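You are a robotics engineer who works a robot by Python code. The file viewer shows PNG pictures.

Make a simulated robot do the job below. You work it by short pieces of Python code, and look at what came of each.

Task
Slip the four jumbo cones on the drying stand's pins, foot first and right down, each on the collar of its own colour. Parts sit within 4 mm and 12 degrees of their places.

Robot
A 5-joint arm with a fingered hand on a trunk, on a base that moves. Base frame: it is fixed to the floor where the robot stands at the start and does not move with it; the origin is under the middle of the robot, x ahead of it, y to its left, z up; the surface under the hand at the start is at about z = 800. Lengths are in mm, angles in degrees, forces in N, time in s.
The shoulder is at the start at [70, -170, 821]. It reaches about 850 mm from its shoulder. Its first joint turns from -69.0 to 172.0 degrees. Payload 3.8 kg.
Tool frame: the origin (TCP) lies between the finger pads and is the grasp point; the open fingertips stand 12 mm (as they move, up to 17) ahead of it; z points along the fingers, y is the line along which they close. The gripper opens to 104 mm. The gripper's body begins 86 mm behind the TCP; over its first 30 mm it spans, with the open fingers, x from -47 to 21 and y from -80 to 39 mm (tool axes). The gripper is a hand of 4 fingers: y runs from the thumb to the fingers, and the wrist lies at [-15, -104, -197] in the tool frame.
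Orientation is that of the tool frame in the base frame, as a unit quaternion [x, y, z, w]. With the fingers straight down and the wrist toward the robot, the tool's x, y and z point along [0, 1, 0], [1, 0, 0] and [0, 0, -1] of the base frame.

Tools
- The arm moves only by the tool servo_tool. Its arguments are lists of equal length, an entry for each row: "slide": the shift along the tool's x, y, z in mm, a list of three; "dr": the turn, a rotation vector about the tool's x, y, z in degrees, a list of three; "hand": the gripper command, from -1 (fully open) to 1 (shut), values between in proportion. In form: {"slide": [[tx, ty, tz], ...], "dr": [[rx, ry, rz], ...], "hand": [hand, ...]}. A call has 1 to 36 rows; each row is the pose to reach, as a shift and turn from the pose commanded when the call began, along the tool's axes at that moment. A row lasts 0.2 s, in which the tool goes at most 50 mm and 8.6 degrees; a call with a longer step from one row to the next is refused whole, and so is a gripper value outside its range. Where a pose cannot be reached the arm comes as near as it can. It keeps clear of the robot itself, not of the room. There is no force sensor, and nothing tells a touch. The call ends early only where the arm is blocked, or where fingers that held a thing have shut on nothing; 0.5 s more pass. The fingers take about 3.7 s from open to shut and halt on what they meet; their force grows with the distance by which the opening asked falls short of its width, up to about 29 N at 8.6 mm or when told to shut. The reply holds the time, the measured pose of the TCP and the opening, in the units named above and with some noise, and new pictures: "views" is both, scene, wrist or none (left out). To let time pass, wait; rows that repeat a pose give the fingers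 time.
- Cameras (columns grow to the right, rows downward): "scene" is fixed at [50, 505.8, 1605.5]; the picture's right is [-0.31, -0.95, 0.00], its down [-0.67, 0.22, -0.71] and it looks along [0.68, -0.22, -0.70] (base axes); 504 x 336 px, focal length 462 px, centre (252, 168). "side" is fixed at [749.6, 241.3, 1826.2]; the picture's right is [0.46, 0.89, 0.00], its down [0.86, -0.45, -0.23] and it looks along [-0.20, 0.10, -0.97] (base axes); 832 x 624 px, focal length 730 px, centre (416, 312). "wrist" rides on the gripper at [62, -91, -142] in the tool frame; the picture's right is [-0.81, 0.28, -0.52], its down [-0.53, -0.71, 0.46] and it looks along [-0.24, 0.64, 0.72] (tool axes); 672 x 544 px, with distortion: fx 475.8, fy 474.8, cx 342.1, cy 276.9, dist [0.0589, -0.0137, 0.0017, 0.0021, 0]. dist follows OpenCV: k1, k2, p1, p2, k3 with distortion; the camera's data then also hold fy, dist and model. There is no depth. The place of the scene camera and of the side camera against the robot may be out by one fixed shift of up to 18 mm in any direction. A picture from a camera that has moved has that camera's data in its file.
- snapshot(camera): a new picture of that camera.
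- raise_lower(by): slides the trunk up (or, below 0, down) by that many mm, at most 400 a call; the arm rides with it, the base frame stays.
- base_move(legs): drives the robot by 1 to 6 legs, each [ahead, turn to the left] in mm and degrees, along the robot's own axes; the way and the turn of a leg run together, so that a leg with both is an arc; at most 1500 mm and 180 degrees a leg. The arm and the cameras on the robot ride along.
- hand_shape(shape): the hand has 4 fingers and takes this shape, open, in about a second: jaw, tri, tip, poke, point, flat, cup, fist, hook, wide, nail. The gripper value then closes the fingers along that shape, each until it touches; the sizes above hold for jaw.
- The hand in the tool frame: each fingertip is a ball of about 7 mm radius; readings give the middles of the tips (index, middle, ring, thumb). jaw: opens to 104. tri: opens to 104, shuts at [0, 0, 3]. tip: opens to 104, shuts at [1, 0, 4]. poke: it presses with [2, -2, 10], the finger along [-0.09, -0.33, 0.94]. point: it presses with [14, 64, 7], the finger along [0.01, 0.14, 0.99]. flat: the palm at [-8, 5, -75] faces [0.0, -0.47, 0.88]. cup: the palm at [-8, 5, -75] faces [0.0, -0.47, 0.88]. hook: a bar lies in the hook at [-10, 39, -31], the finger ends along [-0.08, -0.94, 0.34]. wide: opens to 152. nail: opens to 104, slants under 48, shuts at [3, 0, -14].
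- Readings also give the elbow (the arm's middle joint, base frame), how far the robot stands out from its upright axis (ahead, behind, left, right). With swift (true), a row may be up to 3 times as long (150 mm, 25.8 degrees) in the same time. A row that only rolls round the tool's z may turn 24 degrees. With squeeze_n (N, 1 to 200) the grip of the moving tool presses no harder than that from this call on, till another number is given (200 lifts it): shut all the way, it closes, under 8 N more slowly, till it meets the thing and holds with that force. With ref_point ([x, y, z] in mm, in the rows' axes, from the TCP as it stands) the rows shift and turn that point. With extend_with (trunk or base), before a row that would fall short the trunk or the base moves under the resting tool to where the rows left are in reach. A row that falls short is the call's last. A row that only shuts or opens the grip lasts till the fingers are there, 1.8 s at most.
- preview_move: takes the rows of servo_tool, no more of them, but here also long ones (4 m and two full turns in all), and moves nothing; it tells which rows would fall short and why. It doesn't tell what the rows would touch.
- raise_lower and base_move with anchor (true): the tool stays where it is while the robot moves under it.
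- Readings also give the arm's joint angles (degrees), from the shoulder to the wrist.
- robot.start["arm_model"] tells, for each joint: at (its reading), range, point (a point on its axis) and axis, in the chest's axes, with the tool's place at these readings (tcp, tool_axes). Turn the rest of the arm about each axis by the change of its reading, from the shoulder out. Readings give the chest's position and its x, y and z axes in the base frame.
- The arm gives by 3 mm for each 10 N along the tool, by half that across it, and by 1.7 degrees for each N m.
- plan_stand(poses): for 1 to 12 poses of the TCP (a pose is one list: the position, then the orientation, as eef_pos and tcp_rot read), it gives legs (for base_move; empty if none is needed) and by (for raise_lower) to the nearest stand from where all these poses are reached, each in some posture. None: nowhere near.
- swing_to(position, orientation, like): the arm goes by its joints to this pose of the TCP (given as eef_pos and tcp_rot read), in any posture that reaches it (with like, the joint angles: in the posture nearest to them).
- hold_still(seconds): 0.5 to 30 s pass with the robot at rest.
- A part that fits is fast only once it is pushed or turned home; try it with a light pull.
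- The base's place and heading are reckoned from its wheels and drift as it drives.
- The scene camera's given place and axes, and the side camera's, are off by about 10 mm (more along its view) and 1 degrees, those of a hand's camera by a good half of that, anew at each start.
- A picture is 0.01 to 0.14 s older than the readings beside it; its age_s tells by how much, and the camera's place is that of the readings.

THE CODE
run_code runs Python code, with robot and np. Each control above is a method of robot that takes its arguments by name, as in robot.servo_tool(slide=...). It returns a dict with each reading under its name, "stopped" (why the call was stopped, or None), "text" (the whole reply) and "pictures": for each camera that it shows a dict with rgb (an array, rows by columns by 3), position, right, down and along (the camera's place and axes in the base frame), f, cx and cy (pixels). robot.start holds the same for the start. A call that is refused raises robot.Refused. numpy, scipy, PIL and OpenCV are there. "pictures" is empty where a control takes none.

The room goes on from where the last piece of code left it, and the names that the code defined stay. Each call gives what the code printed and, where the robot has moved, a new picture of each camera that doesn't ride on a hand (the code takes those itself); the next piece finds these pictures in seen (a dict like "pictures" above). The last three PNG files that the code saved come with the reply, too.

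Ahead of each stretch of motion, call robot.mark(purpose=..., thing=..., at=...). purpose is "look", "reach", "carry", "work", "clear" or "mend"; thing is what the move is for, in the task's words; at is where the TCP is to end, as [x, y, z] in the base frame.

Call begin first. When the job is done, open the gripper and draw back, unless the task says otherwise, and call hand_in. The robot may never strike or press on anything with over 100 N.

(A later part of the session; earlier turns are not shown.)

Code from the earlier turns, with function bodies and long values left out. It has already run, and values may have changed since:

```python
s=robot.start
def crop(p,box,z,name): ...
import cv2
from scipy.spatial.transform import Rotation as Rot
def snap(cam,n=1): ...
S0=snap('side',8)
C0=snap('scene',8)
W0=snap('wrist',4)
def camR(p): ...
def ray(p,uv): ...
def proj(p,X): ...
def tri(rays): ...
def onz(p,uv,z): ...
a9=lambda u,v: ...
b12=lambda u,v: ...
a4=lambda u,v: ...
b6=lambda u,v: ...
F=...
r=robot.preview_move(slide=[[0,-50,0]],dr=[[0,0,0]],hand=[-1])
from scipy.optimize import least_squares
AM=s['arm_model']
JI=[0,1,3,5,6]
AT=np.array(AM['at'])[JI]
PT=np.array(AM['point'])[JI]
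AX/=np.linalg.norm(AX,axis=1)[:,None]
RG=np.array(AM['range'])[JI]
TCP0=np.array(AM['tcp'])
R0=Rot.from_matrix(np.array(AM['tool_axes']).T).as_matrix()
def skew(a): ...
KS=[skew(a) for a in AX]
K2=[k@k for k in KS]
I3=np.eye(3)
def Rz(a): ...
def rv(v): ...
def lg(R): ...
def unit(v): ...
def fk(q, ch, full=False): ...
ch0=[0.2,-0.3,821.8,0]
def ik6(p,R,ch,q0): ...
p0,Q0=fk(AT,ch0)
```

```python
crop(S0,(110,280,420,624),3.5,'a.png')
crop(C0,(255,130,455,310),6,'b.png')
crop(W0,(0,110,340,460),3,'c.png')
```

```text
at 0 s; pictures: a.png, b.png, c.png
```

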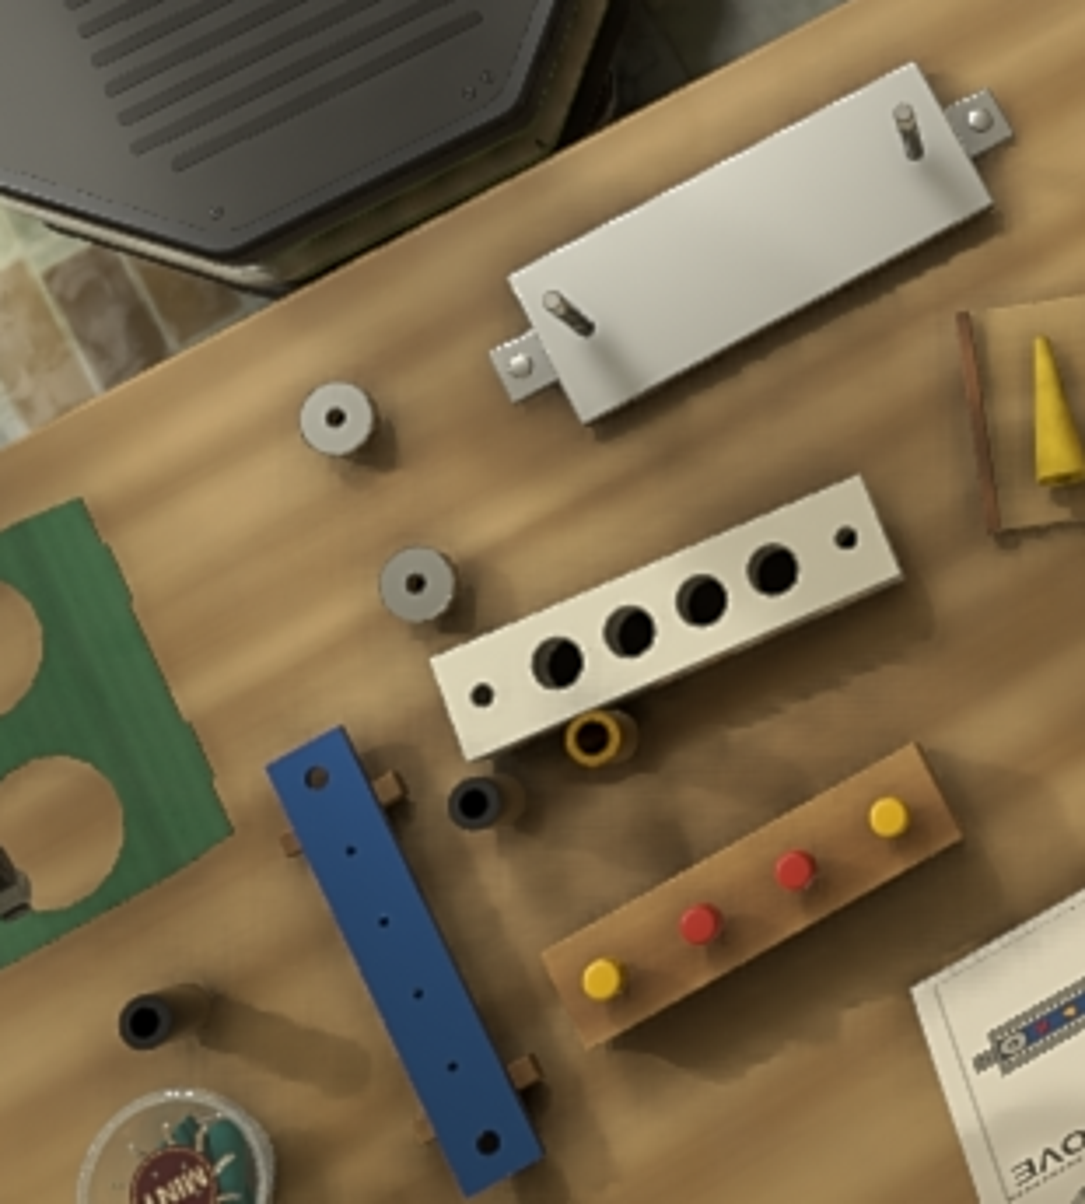

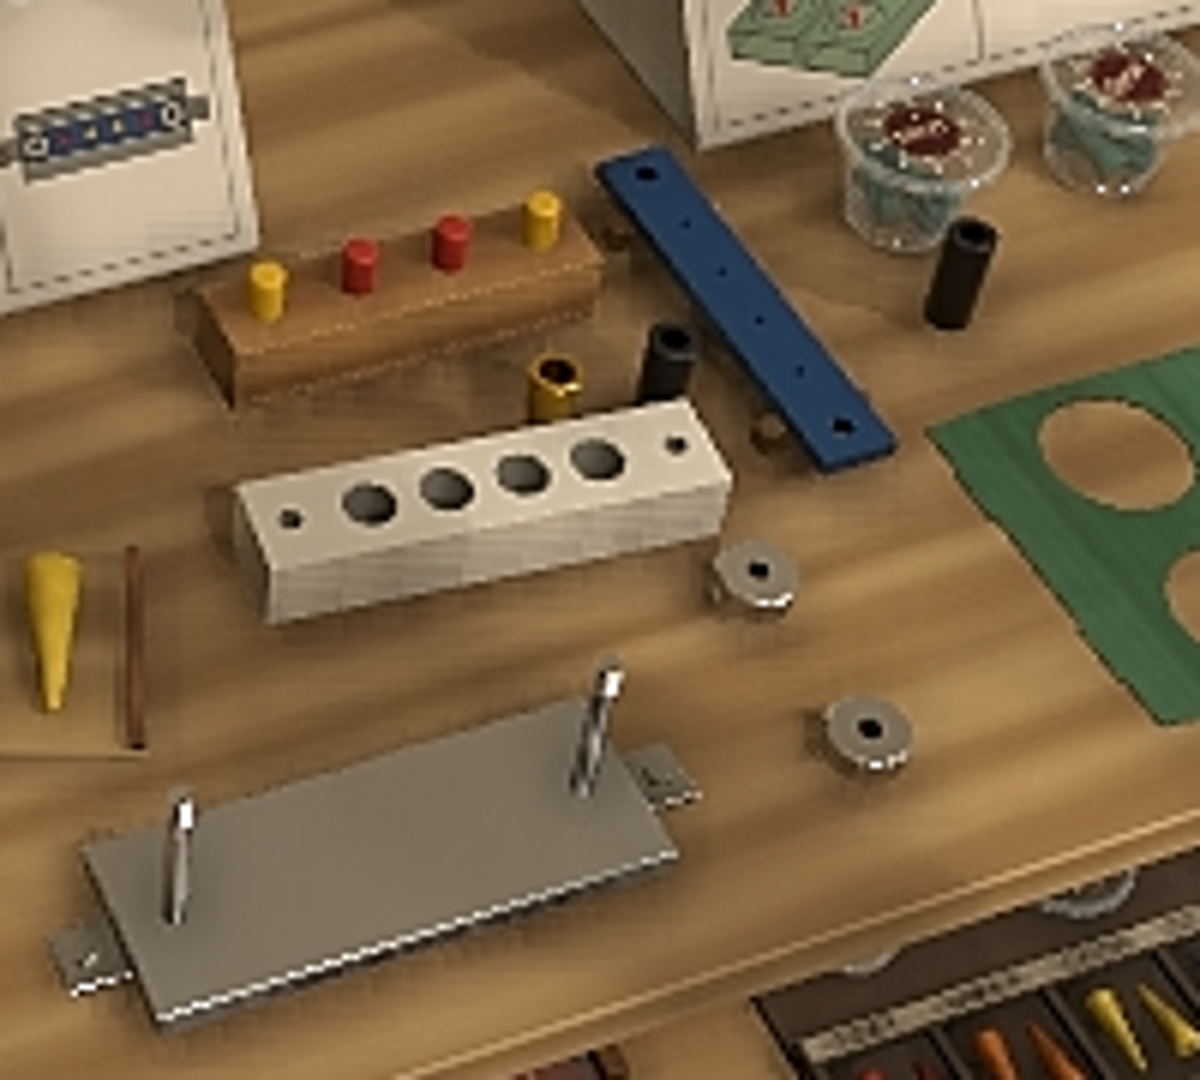

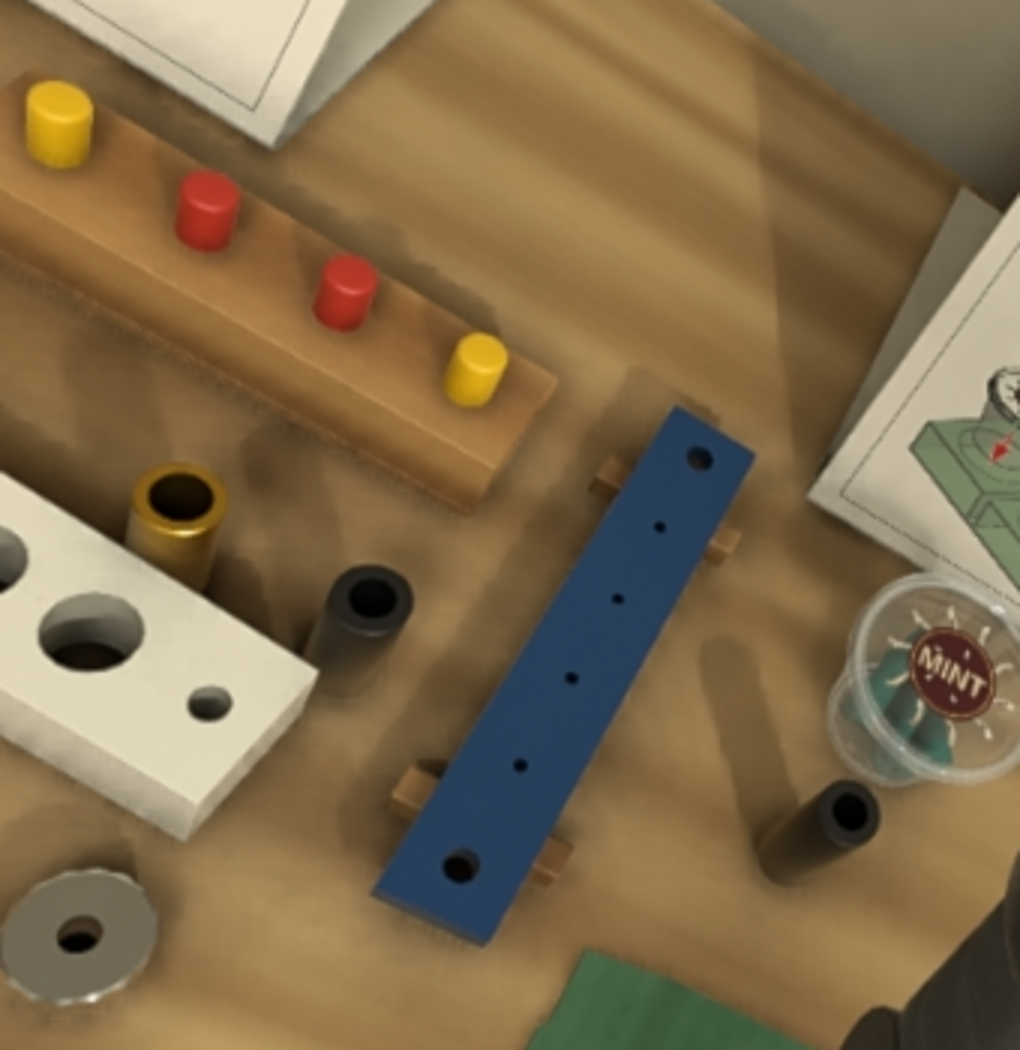

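```python
sa=lambda u,v:(110+u/3.5,280+v/3.5); cb=lambda u,v:(255+u/6,130+v/6); wc=lambda u,v:(u/3,110+v/3)
OBS={k:{'side':a,'scene':b} for k,(a,b) in F.items()}
def add(k,a=None,b=None,w=None):
    d={}
    if a: d['side']=sa(*a)
    if b: d['scene']=cb(*b)
    if w: d['W0']=wc(*w)
    OBS[k]=d
add('p1',(888,817),(267,272),(60,102));add('p2',(794,870),(360,248),(210,191));add('p3',(699,924),(452,224),(349,275));add('p4',(601,979),(543,200),(482,353))
add('h1',(487,1142),(646,174),(700,458));add('h2',(452,1067),(686,223),(660,527));add('h3',(418,994),(722,271),(618,599));add('h4',(384,922),(760,320),(572,678));add('h5',(350,850),(800,371),(520,766));add('h6',(316,777),(843,427),(461,866))
add('t1',(145,1022),(974,234),(850,812));add('t2',(474,803),(673,340),(372,598));add('t3',(592,739),(556,372),(180,497))
add('w1',(482,695),(676,445),(210,703));add('w2',(557,662),(597,459),(91,632));add('w3',(846,538),(290,518));add('n1',(415,583),(758,570),(80,934));add('n2',(335,417),(869,729))
add('gc',(234,831),(926,431),(587,949));add('gc2',(81,497),(1160,724));add('sc',(911,989),(258,245),(273,148));add('sc2',None,(697,149),(807,495))
add('m1',(914,62),(80,848));add('m2',(508,278),(679,853))
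OBS['sl']={'side':(632,413),'scene':(90+202/5,40+866/5)}; OBS['st']={'side':(783,517),'scene':(90+35/5,40+216/5)}
OBS['st2']={'scene':(358.5,36.5),'W0':(682/1.5,21/1.5)}
CAM0={'side':S0,'scene':C0,'W0':W0}
def adj(p,x):
    q=dict(p); R=rv(x[3:6])@Rot.from_matrix(camR(p)).as_matrix(); q['position']=np.array(p['position'])+x[:3]; q['right'],q['down'],q['along']=R.T; return q
keys=list(OBS); X0=np.array([tri([ray(CAM0[c],uv) for c,uv in OBS[k].items()])[0] for k in keys])
def unpack(x):
    sh=x[18:21]
    cams={'side':adj(S0,x[0:6]+np.r_[sh,0,0,0]),'scene':adj(C0,x[6:12]+np.r_[sh,0,0,0]),'W0':adj(W0,x[12:18])}
    return cams,dict(zip(keys,x[21:].reshape(-1,3)))
tip_w=lambda i:np.array(s['eef_pos'])+Q0@np.array(s['fingertips'][i])
def res(x):
    cams,X=unpack(x); r=[]
    for k in keys:
        for c,uv in OBS[k].items(): r+=list((proj(cams[c],X[k])-uv)/0.5)
    r+=list(x[:21]/np.array([6,6,8,.6,.6,.6]*2+[3,3,3,.35,.35,.35]+[9,9,9]))
    r+=[(X['gc'][2]-X['gc2'][2])/.5,(X['sl'][2]-X['sc'][2])/.5,(X['sc2'][2]-X['sc'][2])/.5,(X['h1'][2]-X['h6'][2])/.5,(X['m1'][2]-X['m2'][2])/.5,(X['s1'][2]-X['gc'][2]-3)/1.5]
    r+=list((proj(cams['side'],tip_w(0))-np.array([400/3.5,280+895/3.5]))/3)
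    r+=list((proj(cams['side'],tip_w(3))-np.array([230/3.5,280+535/3.5]))/3)
    r+=list((proj(cams['scene'],tip_w(0))-np.array([384+312/7,30+555/7]))/2)
    r+=list((proj(cams['scene'],tip_w(3))-np.array([384+592/7,30+795/7]))/2)
    return np.array(r)
o=least_squares(res,np.r_[np.zeros(21),X0.ravel()],loss='soft_l1')
print(o.x[:21],o.cost,o.fun[-14:]); CAM,LM=unpack(o.x)
for k in keys: print(k,LM[k])
zt=LM['gc'][2]-1
for uv in [(670,114),(250,343),(0,460),(832,352)]: print(uv,onz(CAM['side'],uv,zt))
for uv in [(530,185),(415,5)]: print(uv,onz(CAM['side'],uv,0))
```

```text
[-1.63  1.99  9.8  -0.04  0.08 -0.41  3.69 -4.35 -1.02  0.18 -0.98 -0.15 -0.16 -8.41  3.17 -0.08  0.08  0.08  3.85 -4.02  9.6 ] 92.67639018277376 [-0.08 -0.   -0.06  0.11  0.44 -0.72 -0.31 -0.36 -0.4   0.5   0.02 -0.95  0.41 -0.33]
Yb [674.49 647.   889.27]
Yt [668.43 651.54 902.6 ]
Gb [675.6  576.58 888.65]
Gt [669.43 571.18 901.14]
Rb [745.74 577.36 890.67]
Rt [751.63 572.37 903.22]
Bb [744.54 647.89 891.06]
Bt [749.36 653.4  903.77]
post [710.21 611.66 887.09]
s1 [711.13 556.82 807.11]
s2 [708.72 667.78 807.16]
ytip [614.97 296.01 813.9 ]
rtip [634.65 354.11 813.54]
gtip [710.43 391.91 812.95]
btip [729.73 449.31 814.02]
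gfoot [655.89 411.05 820.69]
bfoot [675.29 468.59 820.49]
tr1 [591.35 272.64 814.45]
tr2 [674.8  243.43 814.8 ]
tr3 [670.69 502.16 813.79]
tr4 [754.22 473.1  814.13]
p1 [753.68 159.61 857.86]
p2 [754.42 119.95 857.72]
p3 [755.01  80.38 857.38]
p4 [755.56  40.28 858.09]
h1 [788.51 -28.98 824.9 ]
h2 [757.9  -29.78 824.19]
h3 [728.07 -30.33 824.09]
h4 [698.16 -30.94 824.18]
h5 [667.82 -31.44 824.47]
h6 [636.77 -31.94 824.84]
t1 [ 690.65 -116.21  852.07]
t2 [676.59  23.99 852.28]
t3 [675.77  73.8  852.21]
w1 [640.17  40.19 836.7 ]
w2 [642.44  71.1  836.69]
w3 [652.26 191.09 836.99]
n1 [586.89  32.13 821.54]
n2 [512.11  30.71 820.74]
gc [638.91 -74.4  805.19]
gc2 [490.09 -76.66 805.23]
sc [815.22 134.58 808.91]
sc2 [811.24 -68.34 808.87]
m1 [496.43 302.13 843.24]
m2 [498.08 118.16 843.01]
sl [808.6  552.99 808.9 ]
st [ 957.16  555.43 1068.69]
st2 [ 962.66  -67.27 1068.51]
(670, 114) [439.7  852.15 804.19]
(250, 343) [463.7  117.42 804.19]
(0, 460) [ 451.5  -262.39  804.19]
(832, 352) [869.08 856.38 804.19]
(530, 185) [200.18 877.15   0.  ]
(415, 5) [-436.72  861.07    0.  ]
at 0 s; pictures: none, as the robot has not moved
```

```python
add('m1',(914,62),(160,1019)); add('m3',(992,203),(80,848))
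keys=list(OBS); X0=np.array([tri([ray(CAM0[c],uv) for c,uv in OBS[k].items()])[0] for k in keys])
o=least_squares(res,np.r_[np.zeros(21),X0.ravel()],loss='soft_l1')
print(o.x[:21],o.cost,o.fun[-14:]); CAM,LM=unpack(o.x)
for k in keys: print(k,LM[k],[np.round(proj(CAM[c],LM[k])-uv,1) for c,uv in OBS[k].items()])
zt=LM['gc'][2]-1
for uv in [(670,114),(351,280),(110,408),(0,460),(832,352)]: print(uv,onz(CAM['side'],uv,zt))
for uv in [(530,185),(415,5)]: print(uv,onz(CAM['side'],uv,0))
for z in (300,400,500,600): print(onz(CAM['scene'],(240+830/5,230+528/5),z),onz(CAM['scene'],(240+1320/5,230+350/5),z))
```

```text
[-1.67  1.66  9.47  0.03  0.08 -0.4   3.79 -4.12 -0.73  0.23 -0.94 -0.15 -0.21 -8.42  3.11 -0.04  0.09  0.08  3.91 -4.51 10.45] 13.91680209607788 [-0.07  0.05 -0.07  0.1   0.05 -0.56 -0.31 -0.37 -0.4   0.5   0.04 -0.96  0.41 -0.33]
Yb [674.36 647.5  889.81] [array([-0.2,  0.1]), array([-0.3, -0.1])]
Yt [668.29 652.02 903.16] [array([ 0.1, -0. ]), array([0.1, 0. ])]
Gb [675.48 577.04 889.11] [array([-0.1,  0. ]), array([-0.2, -0. ])]
Gt [669.31 571.62 901.61] [array([ 0.1, -0. ]), array([0.2, 0. ])]
Rb [745.65 577.85 891.09] [array([ 0.1, -0. ]), array([0.1, 0. ])]
Rt [751.55 572.83 903.64] [array([ 0.2, -0. ]), array([0.3, 0. ])]
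Bb [744.44 648.4  891.57] [array([ 0., -0.]), array([0., 0.])]
Bt [749.26 653.9  904.29] [array([ 0.1, -0. ]), array([0.1, 0. ])]
post [710.1  612.15 887.57] [array([-0.1,  0. ]), array([-0.2, -0. ])]
s1 [711.06 557.45 807.14] [array([-0. , -0.1]), array([-0. , -0.3])]
s2 [708.59 668.4  807.63] [array([-0.1,  0. ]), array([-0.2, -0. ])]
ytip [614.87 296.41 813.99] [array([-0.,  0.]), array([-0., -0.])]
rtip [634.55 354.55 813.68] [array([-0.,  0.]), array([-0., -0.])]
gtip [710.36 392.39 813.1 ] [array([ 0.1, -0. ]), array([0.1, 0. ])]
btip [729.65 449.82 814.22] [array([ 0., -0.]), array([0., 0.])]
gfoot [655.78 411.51 820.9 ] [array([-0.2,  0. ]), array([-0.2, -0. ])]
bfoot [675.19 469.08 820.75] [array([-0.2,  0. ]), array([-0.3, -0. ])]
tr1 [591.25 273.02 814.53] [array([ 0., -0.]), array([0., 0.])]
tr2 [674.74 243.81 814.81] [array([ 0., -0.]), array([0.1, 0. ])]
tr3 [670.57 502.68 814.09] [array([-0.,  0.]), array([-0., -0.])]
tr4 [754.16 473.63 814.34] [array([ 0.1, -0. ]), array([0.2, 0. ])]
p1 [753.67 159.91 857.75] [array([-0.1,  0.1]), array([0.1, 0.3]), array([-0. , -0.1])]
p2 [754.42 120.24 857.58] [array([-0.2,  0.2]), array([0.1, 0.4]), array([-0.1, -0.1])]
p3 [755.01  80.65 857.21] [array([-0.2,  0.1]), array([-0. ,  0.6]), array([ 0. , -0.1])]
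p4 [755.57  40.53 857.89] [array([-0.1, -0. ]), array([0.1, 0.5]), array([ 0.1, -0.1])]
h1 [788.54 -28.72 824.62] [array([0.2, 0. ]), array([0.2, 0. ]), array([0. , 0.1])]
h2 [757.92 -29.53 823.9 ] [array([ 0. , -0.1]), array([-0.4, -0.1]), array([0.1, 0.1])]
h3 [728.08 -30.08 823.8 ] [array([ 0. , -0.1]), array([-0.2, -0.1]), array([0.1, 0.1])]
h4 [698.16 -30.69 823.91] [array([ 0. , -0.1]), array([-0.1, -0.1]), array([0.1, 0. ])]
h5 [667.8  -31.2  824.21] [array([ 0. , -0.1]), array([-0.1,  0.1]), array([ 0.1, -0. ])]
h6 [636.75 -31.7  824.57] [array([-0. , -0.1]), array([-0.1, -0.1]), array([ 0., -0.])]
t1 [ 690.66 -116.02  851.74] [array([-0., -0.]), array([-0.2,  0. ]), array([0., 0.])]
t2 [676.56  24.24 852.1 ] [array([0. , 0.1]), array([ 0.1, -0.2]), array([-0.1,  0.1])]
t3 [675.73  74.06 852.07] [array([ 0.3, -0.4]), array([ 0. , -0.2]), array([0.2, 0.1])]
w1 [640.13  40.44 836.53] [array([-0.,  0.]), array([-0.2, -0.2]), array([-0. ,  0.1])]
w2 [642.39  71.36 836.55] [array([0., 0.]), array([0.1, 0.1]), array([-0., -0.])]
w3 [652.2  191.42 836.98] [array([-0.,  0.]), array([-0.,  0.])]
n1 [586.82  32.39 821.37] [array([ 0.1, -0.1]), array([ 0. , -0.1]), array([0., 0.])]
n2 [512.01  30.96 820.59] [array([0.1, 0. ]), array([ 0.1, -0. ])]
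gc [638.86 -74.14 804.98] [array([-0.2,  0.4]), array([-0.1, -0. ]), array([-0.2,  0.1])]
gc2 [490.   -76.43 805.01] [array([-0. ,  0.1]), array([-0.1,  0.1])]
sc [815.22 134.92 808.79] [array([-0. ,  0.2]), array([0.2, 0.1]), array([-0.1, -0. ])]
sc2 [811.13 -68.05 808.76] [array([ 0.1, -0.2]), array([-0.1, -0. ])]
m1 [487.91 303.56 814.26] [array([0., 0.]), array([0. , 0.1])]
m2 [491.42 115.26 814.24] [array([-0.1, -0. ]), array([-0.1, -0.1])]
sl [808.62 553.66 808.82] [array([-0.,  0.]), array([-0.1,  0.1])]
st [ 957.23  555.77 1069.06] [array([ 0., -0.]), array([0., 0.])]
st2 [ 962.73  -67.16 1068.31] [array([ 0.1, -0.4]), array([-0.1,  0. ])]
m3 [556.43 305.17 814.61] [array([ 0.3, -0. ]), array([0.7, 0. ])]
(670, 114) [439.12 853.36 803.98]
(351, 280) [447.11 290.1  803.98]
(110, 408) [456.01 -98.12 803.98]
(0, 460) [ 451.52 -262.11  803.98]
(832, 352) [869.11 857.67 803.98]
(530, 185) [199.61 878.86   0.  ]
(415, 5) [-437.73  862.66    0.  ]
[ 536.28 -129.89  300.  ] [ 542.24 -486.28  300.  ]
[499.89 -82.21 400.  ] [ 505.4 -411.5  400. ]
[463.5  -34.53 500.  ] [ 468.56 -336.73  500.  ]
[427.12  13.14 600.  ] [ 431.72 -261.96  600.  ]
at 0 s; pictures: none, as the robot has not moved
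```

```python
import time
W_T=R0.T@(PT[3]-TCP0); U_T=R0.T@AX[4]; print(W_T,U_T)
SH=np.array([70,-169.55,0.1]); E_=np.array([29.7,-339.47]); F_=np.array([-29.74,-283.41])
LE,LF=np.linalg.norm(E_),np.linalg.norm(F_); OFF=np.arctan2(E_[0],-E_[1])-np.arctan2(F_[0],-F_[1])
def aik(p,R,bx,by,hs,th,br=0):
    # returns q (n,5), plane error deg (n,)
    B=Rz(th); W=B.T@(p+R@W_T-np.array([bx,by,0]))-SH; u=B.T@R@U_T; xt=B.T@R[:,0]
    X,Y,Z=W[0],W[1],W[2]-hs
    with np.errstate(invalid='ignore'):
        q4=np.arccos((X*X+Y*Y+Z*Z-LE**2-LF**2)/(2*LE*LF))+OFF
        wx=E_[0]+F_[0]*np.cos(q4)-F_[1]*np.sin(q4); wz=E_[1]+F_[0]*np.sin(q4)+F_[1]*np.cos(q4)
        q2=np.arcsin(Y/wz)
        if br: q2=np.pi-q2
        q1=np.arctan2(Z,X)-np.arctan2(wz*np.cos(q2),wx); q1=(q1+np.pi)%(2*np.pi)-np.pi
        n=np.stack([-np.sin(q2)*np.sin(q1),-np.cos(q2),np.sin(q2)*np.cos(q1)],-1)
        ex=np.stack([np.cos(q1),0*q1,np.sin(q1)],-1); ez=np.cross(n,ex)
        q6=np.arctan2(ex@u,-(ez@u))-q4; q6=(q6+np.pi)%(2*np.pi)-np.pi
        q7=np.arctan2(np.cross(-n,xt)@u,-n@xt)
        return np.degrees(np.stack([q1,q2,q4,q6,q7],-1)),np.degrees(np.arcsin(n@u))
print(aik(p0,Q0,0.2,-0.3,np.array([821.8]),0),AT)
HS=np.arange(560,1481,10.)
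def sols(p,R,b,m=3):
    out=[]
    for br in (0,1):
        q,e=aik(p,R,b[0],b[1],HS,b[2],br)
        with np.errstate(invalid='ignore'): idx=np.where(e[:-1]*e[1:]<=0)[0]
        for i in idx:
            t=e[i]/(e[i]-e[i+1]); qq=q[i]+(q[i+1]-q[i])*t
            if np.abs(q[i+1]-q[i]).max()<60 and np.all(qq>RG[:,0]+m) and np.all(qq<RG[:,1]-m) and qq[2]>25: out.append((HS[i]+10*t,qq))
    return out
ZT=804.
cen=np.mean([LM[c+'b'] for c in 'YGRB'],0); PIN={}
for c in 'YGRB':
    d=LM[c+'b']-cen; d[2]=0; PIN[c]=(LM[c+'b'],unit(d)*.5+np.array([0,0,.866])); print(c,PIN[c],unit(LM[c+'t']-LM[c+'b']),np.linalg.norm(LM[c+'t']-LM[c+'b']))
az=np.radians(-19.3); hd=np.array([np.cos(az),np.sin(az),0]); sl_=np.radians(7.4)
CONE={}
for c,sg in zip('YRGB',(-1,-1,1,1)):
    a=sg*hd*np.cos(sl_)-np.array([0,0,np.sin(sl_)]); CONE[c]=(LM[c.lower()+'tip']-58*a,a)
HSP=np.array([[0,-28,-25,12],[0,-42,-50,15],[-3,-50,-80,22],[5,35,-25,11],[-11,35,-25,11],[-30,30,-25,12],[5,35,-55,12],[-32,35,-55,12],[3,20,-88,18],[-30,20,-88,18],[0,-20,-112,22],[-27,-20,-112,22],[0,-55,-125,24],[-25,-55,-125,24],[-15,-72,-155,33],[66,-100,-152,24],[-15,-104,-197,42]],float)
SN=unit(np.cross(LM['st']-LM['sl'],LM['sl']-LM['sc'])); SU=unit(LM['st']-LM['sl']); SV=unit(LM['sc']-LM['sl']); print(SN)
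def segd(P,a,b):
    t=np.clip((P-a)@(b-a)/((b-a)@(b-a)),0,1); return np.linalg.norm(P-a-t[:,None]*(b-a),axis=1)
def boxd(P,lo,hi): return np.linalg.norm(np.maximum(0,np.maximum(np.array(lo)-P,P-np.array(hi))),axis=1)
def spheres(q,ch):
    p,R,pts,_=fk(q,ch,True)
    P=[p+HSP[:,:3]@R.T]; r=[HSP[:,3]]
    t=np.linspace(0,1,6)[:,None]
    P+=[pts[3]+(pts[2]-pts[3])*t[1:],pts[2]+(pts[1]-pts[2])*t]; r+=[np.full(5,45),np.full(6,55)]
    return np.vstack(P),np.concatenate(r)
def clear(q,ch,placed='',skip='',det=False):
    P,r=spheres(q,ch); d={}
    d['table']=boxd(P,[440,-2000,0],[1200,900,ZT])
    d['wall']=np.minimum(855-P[:,1],1060-P[:,0])
    L=np.stack([(P-LM['sl'])@SU,(P-LM['sl'])@SV,(P-LM['sl'])@SN],-1); d['sign']=boxd(L,[0,0,-100],[302,422,0])
    d['stuff']=np.minimum(boxd(P,[485,-600,ZT],[790,205,865]),segd(P,np.array([522,286,ZT]),np.array([522,286,875.]))-5)
    d['post']=segd(P,np.r_[cen[:2],ZT],np.r_[cen[:2],882])-11
    for c in 'YGRB':
        if c in skip: continue
        b,a=PIN[c]; d[c]=np.minimum(segd(P,b-3*a,b)-14,segd(P,b,b+a*(58 if c in placed else 16))-(7 if c in placed else 2))
    d={k:(v-r).min() for k,v in d.items()}
    if det: return {k:round(v) for k,v in d.items()}
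    k=min(d,key=d.get); return d[k],k
def frame(a,zdir,sg,psi):
    # a: foot->tip; zdir: approach normal to a; sg=+1: foot on +x side
    z=unit(zdir-a*(zdir@a)); x=-sg*a; y=np.cross(z,x)
    return np.array([x,y,z]).T@rv([0,sg*psi,0])
def pickpose(c,sg,psi,rho,d=20):
    f,a=CONE[c]; return f+a*d,frame(a,rv(a*rho)@np.array([0,0,-1.]),sg,psi)
def placepose(c,sg,psi,g,d=20):
    b,a=PIN[c]; return b+a*d,frame(a,rv(a*g)@np.array([0,0,-1.]),sg,psi)
t0=time.time()
GS=np.arange(-180,180,6)
PP={(c,sg):[(g,)+placepose(c,sg,0,g) for g in GS] for c in 'YGRB' for sg in (1,-1)}
for k in PP: PP[k]=[v for v in PP[k] if (v[1]+v[2]@W_T)[2]>ZT+50]
KP={(c,sg):[(g,)+pickpose(c,sg,0,g) for g in (0,-4,4,-8,8)] for c in 'YGRB' for sg in (1,-1)}
def evalbase(b):
    out={}
    for k in PP:
        best=None
        for g,p,R in PP[k]:
            for h,q in sols(p,R,b):
                cl,w=clear(q,[b[0],b[1],h,b[2]],skip=k[0])
                if best is None or cl>best[0]: best=(cl,w,g,h,q)
        pk=None
        for g,p,R in KP[k]:
            for h,q in sols(p,R,b):
                cl,w=clear(q,[b[0],b[1],h,b[2]])
                if cl>10 and pk is None: pk=(g,h,q)
        out[k]=(pk,best)
    return out
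RES={}
for by in (0,150,300,450):
    for th in (-30,0,30,60,90,120):
        b=(80,by,th); RES[b]=o_=evalbase(b)
        print(b,' | '.join(f"{k[0]}{'+' if k[1]>0 else '-'} {('%4d'%v[0][1]) if v[0] else '   .'} {('%3d'%v[1][0]) if v[1] else '  .'}" for k,v in o_.items()))
print(time.time()-t0)
```

```text
[ -14.99 -104.42 -197.19] [-0.   0.6  0.8]
(array([[ 126.97,   -8.68,   21.68, -111.66,    8.68]]), array([0.])) [ 126.96   -8.68   21.7  -111.66    8.68]
Y (array([674.36, 647.5 , 889.81]), array([-0.36,  0.35,  0.87])) [-0.4   0.29  0.87] 15.34592619334521
G (array([675.48, 577.04, 889.11]), array([-0.35, -0.36,  0.87])) [-0.41 -0.36  0.84] 14.953058707283992
R (array([745.65, 577.85, 891.09]), array([ 0.36, -0.35,  0.87])) [ 0.4  -0.34  0.85] 14.737530068607212
B (array([744.44, 648.4 , 891.57]), array([0.35, 0.36, 0.87])) [0.33 0.37 0.87] 14.676871418899319
[-0.87 -0.01  0.5 ]
(80, 0, -30) Y+    .   . | Y-    .   . | G+    .   . | G-    .   . | R+    .   . | R-    .   . | B+    .   . | B-    .   .
(80, 0, 0) Y+    .   . | Y-    .   . | G+    .   . | G-    .   . | R+    .   . | R-    .   . | B+    .   . | B-    .   .
(80, 0, 30) Y+    .   . | Y-    .   . | G+    .   . | G-    .   . | R+    .   . | R- 1066   . | B+    .   . | B-    .   .
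(80, 0, 60) Y+    .   . | Y- 1128   . | G+    .   . | G-    .   . | R+    .   . | R- 1028 -55 | B+    .   . | B-    .   .
(80, 0, 90) Y+    .  24 | Y- 1323   6 | G+ 1217   . | G-    .   . | R+    .  16 | R- 1275  28 | B+ 1160  15 | B-    .   5
(80, 0, 120) Y+    .  -6 | Y- 1453 -12 | G+ 1359 -24 | G-    .   . | R+    .  22 | R- 1424  20 | B+ 1294  26 | B-    .   5
(80, 150, -30) Y+    .   . | Y-    .   . | G+    .   . | G-    .   . | R+    .   . | R-    .   . | B+    .   . | B-    .   .
(80, 150, 0) Y+    .   . | Y-    .   . | G+    .   . | G-    .   . | R+    .   . | R-    .   . | B+    .   . | B-    .   .
(80, 150, 30) Y+    .   . | Y-    .   . | G+    .   . | G-    .   . | R+    . -55 | R-    .   . | B+    .   . | B-    .   .
(80, 150, 60) Y+ 1401  17 | Y- 1232 -55 | G+ 1106   . | G-    .   . | R+ 1327 -33 | R- 1184 -53 | B+ 1016   . | B-    .  -5
(80, 150, 90) Y+    .  23 | Y- 1472   6 | G+ 1328  -1 | G-    . -10 | R+    .  19 | R- 1406  19 | B+ 1280  17 | B-    .  11
(80, 150, 120) Y+    . -43 | Y-    . -49 | G+ 1393 -55 | G-    .   . | R+    .  18 | R-    .  15 | B+ 1352  26 | B-    .  12
(80, 300, -30) Y+    .   . | Y-    .   . | G+    .   . | G-    .   . | R+    .   . | R-    .   . | B+    .   . | B-    .   .
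(80, 300, 0) Y+    .   . | Y-    .   . | G+    .   . | G-    .   . | R+    .   . | R-    .   . | B+    .   . | B-    .   .
(80, 300, 30) Y+    .   . | Y- 1090  -4 | G+    .   . | G-    .   . | R+    .  25 | R-    . -55 | B+    .  14 | B-    . -55
(80, 300, 60) Y+ 1444  24 | Y- 1337   5 | G+ 1237 -31 | G-    .   . | R+ 1413  25 | R- 1293  24 | B+ 1186  15 | B-    .   5
(80, 300, 90) Y+    .  26 | Y- 1477   4 | G+ 1399  -5 | G-    .   . | R+    .  18 | R- 1468  16 | B+ 1367  26 | B-    .  15
(80, 300, 120) Y+    . -55 | Y-    .  -9 | G+ 1332  18 | G-    .  27 | R+    .  17 | R- 1251  16 | B+ 1359  23 | B-    .   7
(80, 450, -30) Y+    .   . | Y-    .   . | G+    .   . | G-    .   . | R+    .   . | R-    .   . | B+    .   . | B-    .   .
(80, 450, 0) Y+    .   . | Y-    .   . | G+    .   . | G-    .   . | R+    .   . | R-    .   . | B+    .   . | B-    .   .
(80, 450, 30) Y+ 1311 -10 | Y- 1216   . | G+ 1061   . | G-    .   . | R+    . -55 | R- 1165  -8 | B+    . -55 | B-    .   .
(80, 450, 60) Y+    .  21 | Y- 1386   6 | G+ 1307  -1 | G-    . -10 | R+    .  17 | R- 1364  15 | B+ 1280  22 | B-    .  11
(80, 450, 90) Y+    .  26 | Y- 1378  -3 | G+ 1398 -55 | G-    .   . | R+    .  25 | R- 1397  16 | B+ 1393  20 | B-    .   7
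(80, 450, 120) Y+    .   . | Y-    .   . | G+    .  14 | G-    .  24 | R+    .  15 | R-    .  10 | B+ 1246  21 | B-    .   7
2.1982319355010986
at 0 s; pictures: none, as the robot has not moved
```

```python
t0=time.time()
for bx in (100,0):
  for by in range(50,501,50):
    for th in range(30,141,10):
        b=(bx,by,th); RES[b]=evalbase(b)
def line(b):
    o_=RES[b]
    return str(b)+' '+' | '.join(f"{k[0]}{'+' if k[1]>0 else '-'} {('%4d'%v[0][1]) if v[0] else '   .'} {('%3d'%v[1][0]) if v[1] else '  .'}" for k,v in o_.items())
def ok(b,k): v=RES[b][k]; return bool(v[0] and v[1] and v[1][0]>12)
for b in RES:
    n=sum(ok(b,(c,1)) for c in 'YGRB'); m=sum(ok(b,(c,1)) or ok(b,(c,-1)) for c in 'YGRB')
    if n>=3 or m>=4 or ok(b,('G',1)): print(n,m,line(b))
print(time.time()-t0)
```

```text
3 3 (80, 300, 60) Y+ 1444  24 | Y- 1337   5 | G+ 1237 -31 | G-    .   . | R+ 1413  25 | R- 1293  24 | B+ 1186  15 | B-    .   5
2 3 (80, 300, 120) Y+    . -55 | Y-    .  -9 | G+ 1332  18 | G-    .  27 | R+    .  17 | R- 1251  16 | B+ 1359  23 | B-    .   7
2 2 (100, 150, 130) Y+    .  26 | Y-    .  -9 | G+ 1371  14 | G-    .  20 | R+    .  18 | R-    .  15 | B+ 1349  26 | B-    .  15
2 3 (100, 200, 130) Y+    .  26 | Y-    .  -9 | G+ 1323  12 | G-    .  20 | R+    .  17 | R- 1266  15 | B+ 1350  26 | B-    .  15
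3 3 (100, 250, 60) Y+ 1451  24 | Y- 1311   0 | G+ 1208   . | G-    .   . | R+ 1413  20 | R- 1277  28 | B+ 1152  14 | B-    .   5
2 2 (100, 250, 120) Y+    . -55 | Y-    .  -9 | G+ 1369  22 | G-    .  23 | R+    .  17 | R-    .  16 | B+ 1391  26 | B-    .   7
3 3 (100, 300, 60) Y+ 1459  24 | Y- 1346   4 | G+ 1245 -19 | G-    .   . | R+ 1463  25 | R- 1308  24 | B+ 1196  15 | B-    .  10
2 3 (100, 300, 120) Y+    .   . | Y-    .  -9 | G+ 1298  18 | G-    .  27 | R+    .  17 | R- 1264  16 | B+ 1386  23 | B-    .   7
2 2 (100, 350, 110) Y+    . -55 | Y-    . -55 | G+ 1346  24 | G-    .  20 | R+    .  17 | R-    .  16 | B+ 1414  23 | B-    .  11
2 2 (100, 350, 120) Y+    .  26 | Y-    . -55 | G+ 1264  18 | G-    .  24 | R+    .  17 | R-    .  16 | B+ 1344  21 | B-    .   7
2 3 (100, 400, 110) Y+    .   . | Y-    . -55 | G+ 1323  24 | G-    .  23 | R+    .  17 | R- 1265  16 | B+ 1375  21 | B-    .   7
3 3 (100, 450, 50) Y+ 1461  27 | Y- 1349   6 | G+ 1267  -1 | G- 1385   . | R+ 1442  21 | R- 1319  22 | B+ 1227  17 | B- 1350  15
2 2 (100, 450, 100) Y+    .  22 | Y-    . -55 | G+ 1353  19 | G-    .  15 | R+    .  15 | R- 1315  10 | B+ 1404  21 | B-    .   7
3 3 (100, 500, 40) Y+ 1462  17 | Y- 1308   2 | G+ 1225   . | G- 1389   . | R+ 1387  25 | R- 1281  28 | B+ 1180  17 | B- 1360   0
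2 2 (100, 500, 90) Y+    .  26 | Y- 1301   0 | G+ 1395  15 | G-    .   . | R+    .  22 | R- 1348  10 | B+ 1402  19 | B-    .   7
2 2 (100, 500, 100) Y+    .  17 | Y-    .   . | G+ 1321  24 | G-    .  17 | R+    .  14 | R- 1265  10 | B+ 1341  21 | B-    .  13
3 3 (0, 150, 70) Y+ 1289  24 | Y- 1281   0 | G+ 1150   . | G-    .   . | R+ 1253  25 | R- 1228  28 | B+ 1074  15 | B-    .  -3
2 3 (0, 150, 120) Y+    .  -9 | Y- 1351   2 | G+ 1262  14 | G-    .  20 | R+    .  18 | R- 1339  14 | B+  943  14 | B-    .   6
2 3 (0, 200, 120) Y+    . -15 | Y- 1281   1 | G+ 1246  22 | G-    .  27 | R+    .  18 | R- 1333  15 | B+ 1216  26 | B-    .   5
3 3 (0, 250, 60) Y+ 1349  27 | Y- 1280  -1 | G+ 1147   . | G-    .   . | R+ 1343  25 | R- 1225  24 | B+ 1072  15 | B-    .  -3
2 3 (0, 250, 120) Y+    .  26 | Y- 1246 -11 | G+ 1217  14 | G-    .  24 | R+    .  17 | R- 1263  15 | B+ 1189  26 | B-    .   6
3 3 (0, 300, 60) Y+ 1356  24 | Y- 1296   0 | G+ 1184   . | G-    .   . | R+ 1353  25 | R- 1254  24 | B+ 1122  17 | B-    .   0
1 2 (0, 300, 110) Y+    . -41 | Y- 1292 -41 | G+ 1258  24 | G-    .  23 | R+    .  17 | R- 1347  16 | B+    .  26 | B-    .  15
2 3 (0, 300, 120) Y+    . -31 | Y-    . -32 | G+ 1212  14 | G-    .  24 | R+    .  17 | R- 1221  15 | B+ 1063  23 | B-    .   8
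3 3 (0, 350, 50) Y+ 1372  17 | Y- 1257  -1 | G+ 1131   . | G-    .   . | R+ 1323  25 | R- 1212  28 | B+  693  17 | B-    . -10
2 3 (0, 350, 110) Y+    . -42 | Y- 1245  -4 | G+ 1211  22 | G-    .  27 | R+    .  17 | R- 1276  16 | B+ 1218  24 | B-    .  10
3 3 (0, 400, 50) Y+ 1372  17 | Y- 1274  -1 | G+ 1164   . | G-    .   . | R+ 1332  25 | R- 1238  28 | B+ 1102  17 | B- 1231  -3
2 3 (0, 400, 110) Y+    .  22 | Y-    . -45 | G+ 1195  23 | G-    .  27 | R+    .  17 | R- 1221  16 | B+ 1202  21 | B-    .  10
3 3 (0, 450, 50) Y+ 1365  27 | Y- 1282   2 | G+ 1186   . | G-    .   . | R+ 1380  25 | R- 1255  28 | B+ 1137  22 | B-    .   0
2 3 (0, 450, 100) Y+    .   . | Y- 1192 -55 | G+ 1203  24 | G-    .  23 | R+    .  17 | R- 1260  16 | B+ 1225  21 | B-    .  15
24.598822116851807
at 0 s; pictures: none, as the robot has not moved
```

```python
def detail(b,cs,sg=1,psi=0):
    print('=====',b)
    for c in cs:
        for rho in (-8,0,8):
            p,R=pickpose(c,sg,psi,rho)
            for h,q in sols(p,R,b): print(c,'pick',rho,round(h),q.round(),clear(q,[b[0],b[1],h,b[2]]))
        for g in np.arange(-180,180,4):
            p,R=placepose(c,sg,psi,g)
            for h,q in sols(p,R,b):
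                ch=[b[0],b[1],h,b[2]]; cl=clear(q,ch,skip=c)
                if cl[0]>5:
                    u=R@U_T; print(c,'place',g,round(h),q.round(),'az %d'%np.degrees(np.arctan2(u[1],u[0])),'%d %s'%cl,{k:v for k,v in clear(q,ch,placed='YGRB',skip=c,det=True).items() if v<40})
detail((20,270,60),'YRB'); detail((20,270,115),'GB')
```

```text
===== (20, 270, 60)
Y pick 8 1354 [  25.   32.   41. -106.  147.] (np.float64(23.60464090805374), 'table')
R pick 0 1352 [  32.   30.   35. -100.  148.] (np.float64(23.533774877035285), 'table')
R place 36 1089 [-56. 143. 101. -64.  99.] az 30 25 G {'post': 28, 'G': -16, 'B': 29}
R place 40 982 [-37. 136. 106. -55.  85.] az 34 26 G {'post': 27, 'G': -18, 'B': 31}
R place 44 922 [-27. 133. 107. -47.  79.] az 37 23 G {'post': 27, 'G': -15, 'B': 33}
R place 48 872 [-20. 131. 105. -40.  74.] az 41 20 G {'table': 37, 'post': 26, 'G': -10, 'B': 35}
R place 52 823 [-14. 130. 103. -33.  72.] az 44 17 G {'table': 31, 'post': 26, 'G': -5, 'B': 37}
R place 56 766 [ -9. 132.  98. -24.  72.] az 48 15 G {'table': 24, 'stuff': 38, 'post': 26, 'G': -11, 'B': 39}
R place 60 1364 [ 21.  26.  34.  37. -36.] az 51 14 G {'table': 18, 'post': 26, 'G': -14}
R place 64 1311 [ 14.  31.  52.  28. -31.] az 55 11 table {'table': 12, 'post': 27, 'G': -15}
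R place 68 1247 [  9.  37.  66.  22. -24.] az 58 5 table {'table': 5, 'stuff': 23, 'post': 27, 'G': -12}
B pick -8 1127 [-55. 123.  74.  29. 118.] (np.float64(19.662694086114016), 'table')
B pick 0 1117 [-48. 116.  80.  24. 112.] (np.float64(24.055737371153214), 'table')
B pick 8 1110 [-42. 108.  84.  20. 106.] (np.float64(23.80893520558641), 'table')
B place -44 1249 [ 32.  21.  69. -44. -73.] az 37 15 Y {'post': 30, 'Y': -10, 'G': 29}
===== (20, 270, 115)
G pick 8 1258 [ 155.  133.   43.  -97. -100.] (np.float64(22.69742525388608), 'table')
G place 40 1242 [   1.   62.   28. -107.   57.] az -55 24 Y {'post': 26, 'Y': -20, 'R': 29}
G place 44 1251 [  -3.   61.   33. -108.   59.] az -51 21 Y {'post': 25, 'Y': -15, 'R': 32}
G place 48 1254 [  -7.   60.   38. -109.   60.] az -48 18 Y {'table': 35, 'post': 25, 'Y': -9, 'R': 34}
G place 52 1255 [ -12.   60.   43. -110.   62.] az -44 15 Y {'table': 29, 'post': 24, 'Y': -6, 'R': 36}
G place 56 1253 [ -16.   60.   49. -111.   63.] az -41 13 Y {'table': 23, 'post': 24, 'Y': -12, 'R': 39}
B pick 8 1282 [153. 130.  28. -84. -98.] (np.float64(23.813536813191945), 'table')
B place -112 1084 [ -1.  75.  37. -92. -16.] az -30 12 wall {'wall': 12, 'Y': 20}
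B place -108 1136 [ -3.  71.  37. -87. -12.] az -27 21 Y {'wall': 23, 'Y': 16}
B place -104 1178 [ -5.  68.  37. -83.  -9.] az -23 20 Y {'wall': 35, 'Y': 10}
B place -100 1213 [ -7.  66.  38. -79.  -6.] az -20 18 Y {'Y': 4}
B place -96 1243 [ -9.  64.  38. -75.  -3.] az -16 17 Y {'post': 38, 'Y': -3}
B place -92 1269 [-11.  62.  39. -70.  -1.] az -12 17 Y {'post': 37, 'Y': -9}
B place -88 1291 [-14.  61.  40. -66.   2.] az -8 17 Y {'post': 36, 'Y': -14}
B place -84 1310 [-17.  60.  42. -62.   5.] az -5 17 Y {'post': 35, 'Y': -18}
B place -80 1326 [-20.  60.  44. -59.   8.] az -1 17 Y {'post': 34, 'Y': -18}
B place -76 1338 [-24.  60.  46. -55.  11.] az 2 18 Y {'post': 33, 'Y': -14}
B place -72 1346 [-28.  60.  48. -52.  14.] az 7 20 Y {'post': 33, 'Y': -9}
B place -68 1350 [-33.  62.  52. -48.  19.] az 11 22 Y {'post': 32, 'Y': -10}
B place -64 1348 [-40.  64.  55. -45.  25.] az 15 25 Y {'post': 31, 'Y': -16}
B place -60 1338 [-50.  68.  61. -43.  35.] az 19 26 Y {'post': 31, 'Y': -18}
B place -12 813 [ 141.   82.   57. -112. -135.] az 74 8 table {'table': 9, 'post': 34, 'Y': 8, 'G': 19, 'R': 20}
B place 8 1138 [ 164.  107.   34. -104. -169.] az 95 16 R {'post': 36, 'Y': 22, 'G': 32, 'R': -10}
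at 0 s; pictures: none, as the robot has not moved
```

```python
def aikv(P,RR,b,h):
    B=Rz(b[2]); W=(P+RR@W_T-np.array([b[0],b[1],h]))@B-SH; u=(RR@U_T)@B; xt=RR[:,:,0]@B
    X,Y,Z=W.T
    with np.errstate(invalid='ignore'):
        q4=np.arccos((X*X+Y*Y+Z*Z-LE**2-LF**2)/(2*LE*LF))+OFF
        wx=E_[0]+F_[0]*np.cos(q4)-F_[1]*np.sin(q4); wz=E_[1]+F_[0]*np.sin(q4)+F_[1]*np.cos(q4)
        q2=np.arcsin(Y/wz)
        q1=np.arctan2(Z,X)-np.arctan2(wz*np.cos(q2),wx); q1=(q1+np.pi)%(2*np.pi)-np.pi
        n=np.stack([-np.sin(q2)*np.sin(q1),-np.cos(q2),np.sin(q2)*np.cos(q1)],-1)
        ex=np.stack([np.cos(q1),0*q1,np.sin(q1)],-1); ez=np.cross(n,ex); dot=lambda a,b_:(a*b_).sum(-1)
        q6=np.arctan2(dot(ex,u),-dot(ez,u))-q4; q6=(q6+np.pi)%(2*np.pi)-np.pi
        q7=np.arctan2(dot(np.cross(-n,xt),u),-dot(n,xt))
        return np.degrees(np.stack([q1,q2,q4,q6,q7],-1)),np.degrees(np.arcsin(dot(n,u)))
LO=np.array([-58,-15,30,-108,-165]); HI=np.array([162,78,135,108,165])
def fam(fn,gs): 
    v=[fn(g) for g in gs]; return gs,np.array([a for a,_ in v]),np.array([a for _,a in v])
def solg(Fm,b,h):
    gs,P,RR=Fm; q,e=aikv(P,RR,b,h); out=[]
    with np.errstate(invalid='ignore'): idx=np.where(e[:-1]*e[1:]<=0)[0]
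    for i in idx:
        t=e[i]/(e[i]-e[i+1]); qq=q[i]+(q[i+1]-q[i])*t
        if np.abs(q[i+1]-q[i]).max()<60 and np.all(qq>LO) and np.all(qq<HI): out.append((gs[i]+t*(gs[i+1]-gs[i]),qq))
    return out
PF={(c,sg):fam(lambda g:placepose(c,sg,0,g),np.arange(-180,181,2.)) for c in 'YGRB' for sg in (1,-1)}
def evalbase2(b,sgs=(1,)):
    out={}
    for k in PF:
        if k[1] not in sgs: continue
        pl=[]
        for h in range(950,1451,50):
            for g,q in solg(PF[k],b,h):
                ch=[b[0],b[1],h,b[2]]; cl,w=clear(q,ch,skip=k[0])
                if cl>10: pl.append((cl,h,g,q,''.join(c for c,v in clear(q,ch,placed='YGRB',skip=k[0],det=True).items() if v<10)))
        pk=[]
        for rho in (0,-3,3):
            p,R=pickpose(k[0],k[1],0,rho)
            pk+=[(rho,h,q) for h,q in sols(p,R,b) if np.all(q>LO) and np.all(q<HI) and h<1450]
        out[k]=(pk,pl)
    return out
t0=time.time(); RES2={}
for bx in (100,40):
  for by in range(100,501,50):
    for th in range(30,131,10):
        b=(bx,by,th); RES2[b]=evalbase2(b)
def line2(b):
    t=str(b)
    for k,(pk,pl) in RES2[b].items():
        t+=f" | {k[0]}{'+' if k[1]>0 else '-'} "+('%4d'%pk[0][1] if pk else '   .')
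        if pl: m=max(pl,key=lambda v:v[0]); t+=' %2d@%4d%-2s n%-2d'%(m[0],m[1],m[4],len(pl))
        else: t+=' '*14
    return t
for b in RES2:
    if sum(bool(v[0] and v[1]) for v in RES2[b].values())>=2: print(line2(b))
print(time.time()-t0)
```

```text
(100, 350, 50) | Y+ 1417 23@1250   n6  | G+    .               | R+ 1404 16@1450G  n5  | B+    . 15@1200Y  n6 
(100, 500, 40) | Y+ 1429 11@1150   n2  | G+    .               | R+ 1387 23@1450G  n5  | B+    . 20@1200Y  n6 
(40, 250, 60) | Y+ 1411 26@1200   n5  | G+    .               | R+ 1352 13@1350G  n1  | B+    . 16@1100Y  n6 
(40, 350, 50) | Y+ 1416 21@1250   n6  | G+    .               | R+ 1362 18@1400G  n5  | B+    . 17@1150Y  n6 
(40, 400, 50) | Y+ 1427 23@1250   n6  | G+    .               | R+ 1387 17@1400G  n4  | B+    . 19@1150Y  n7 
3.7650420665740967
at 0 s; pictures: none, as the robot has not moved
```

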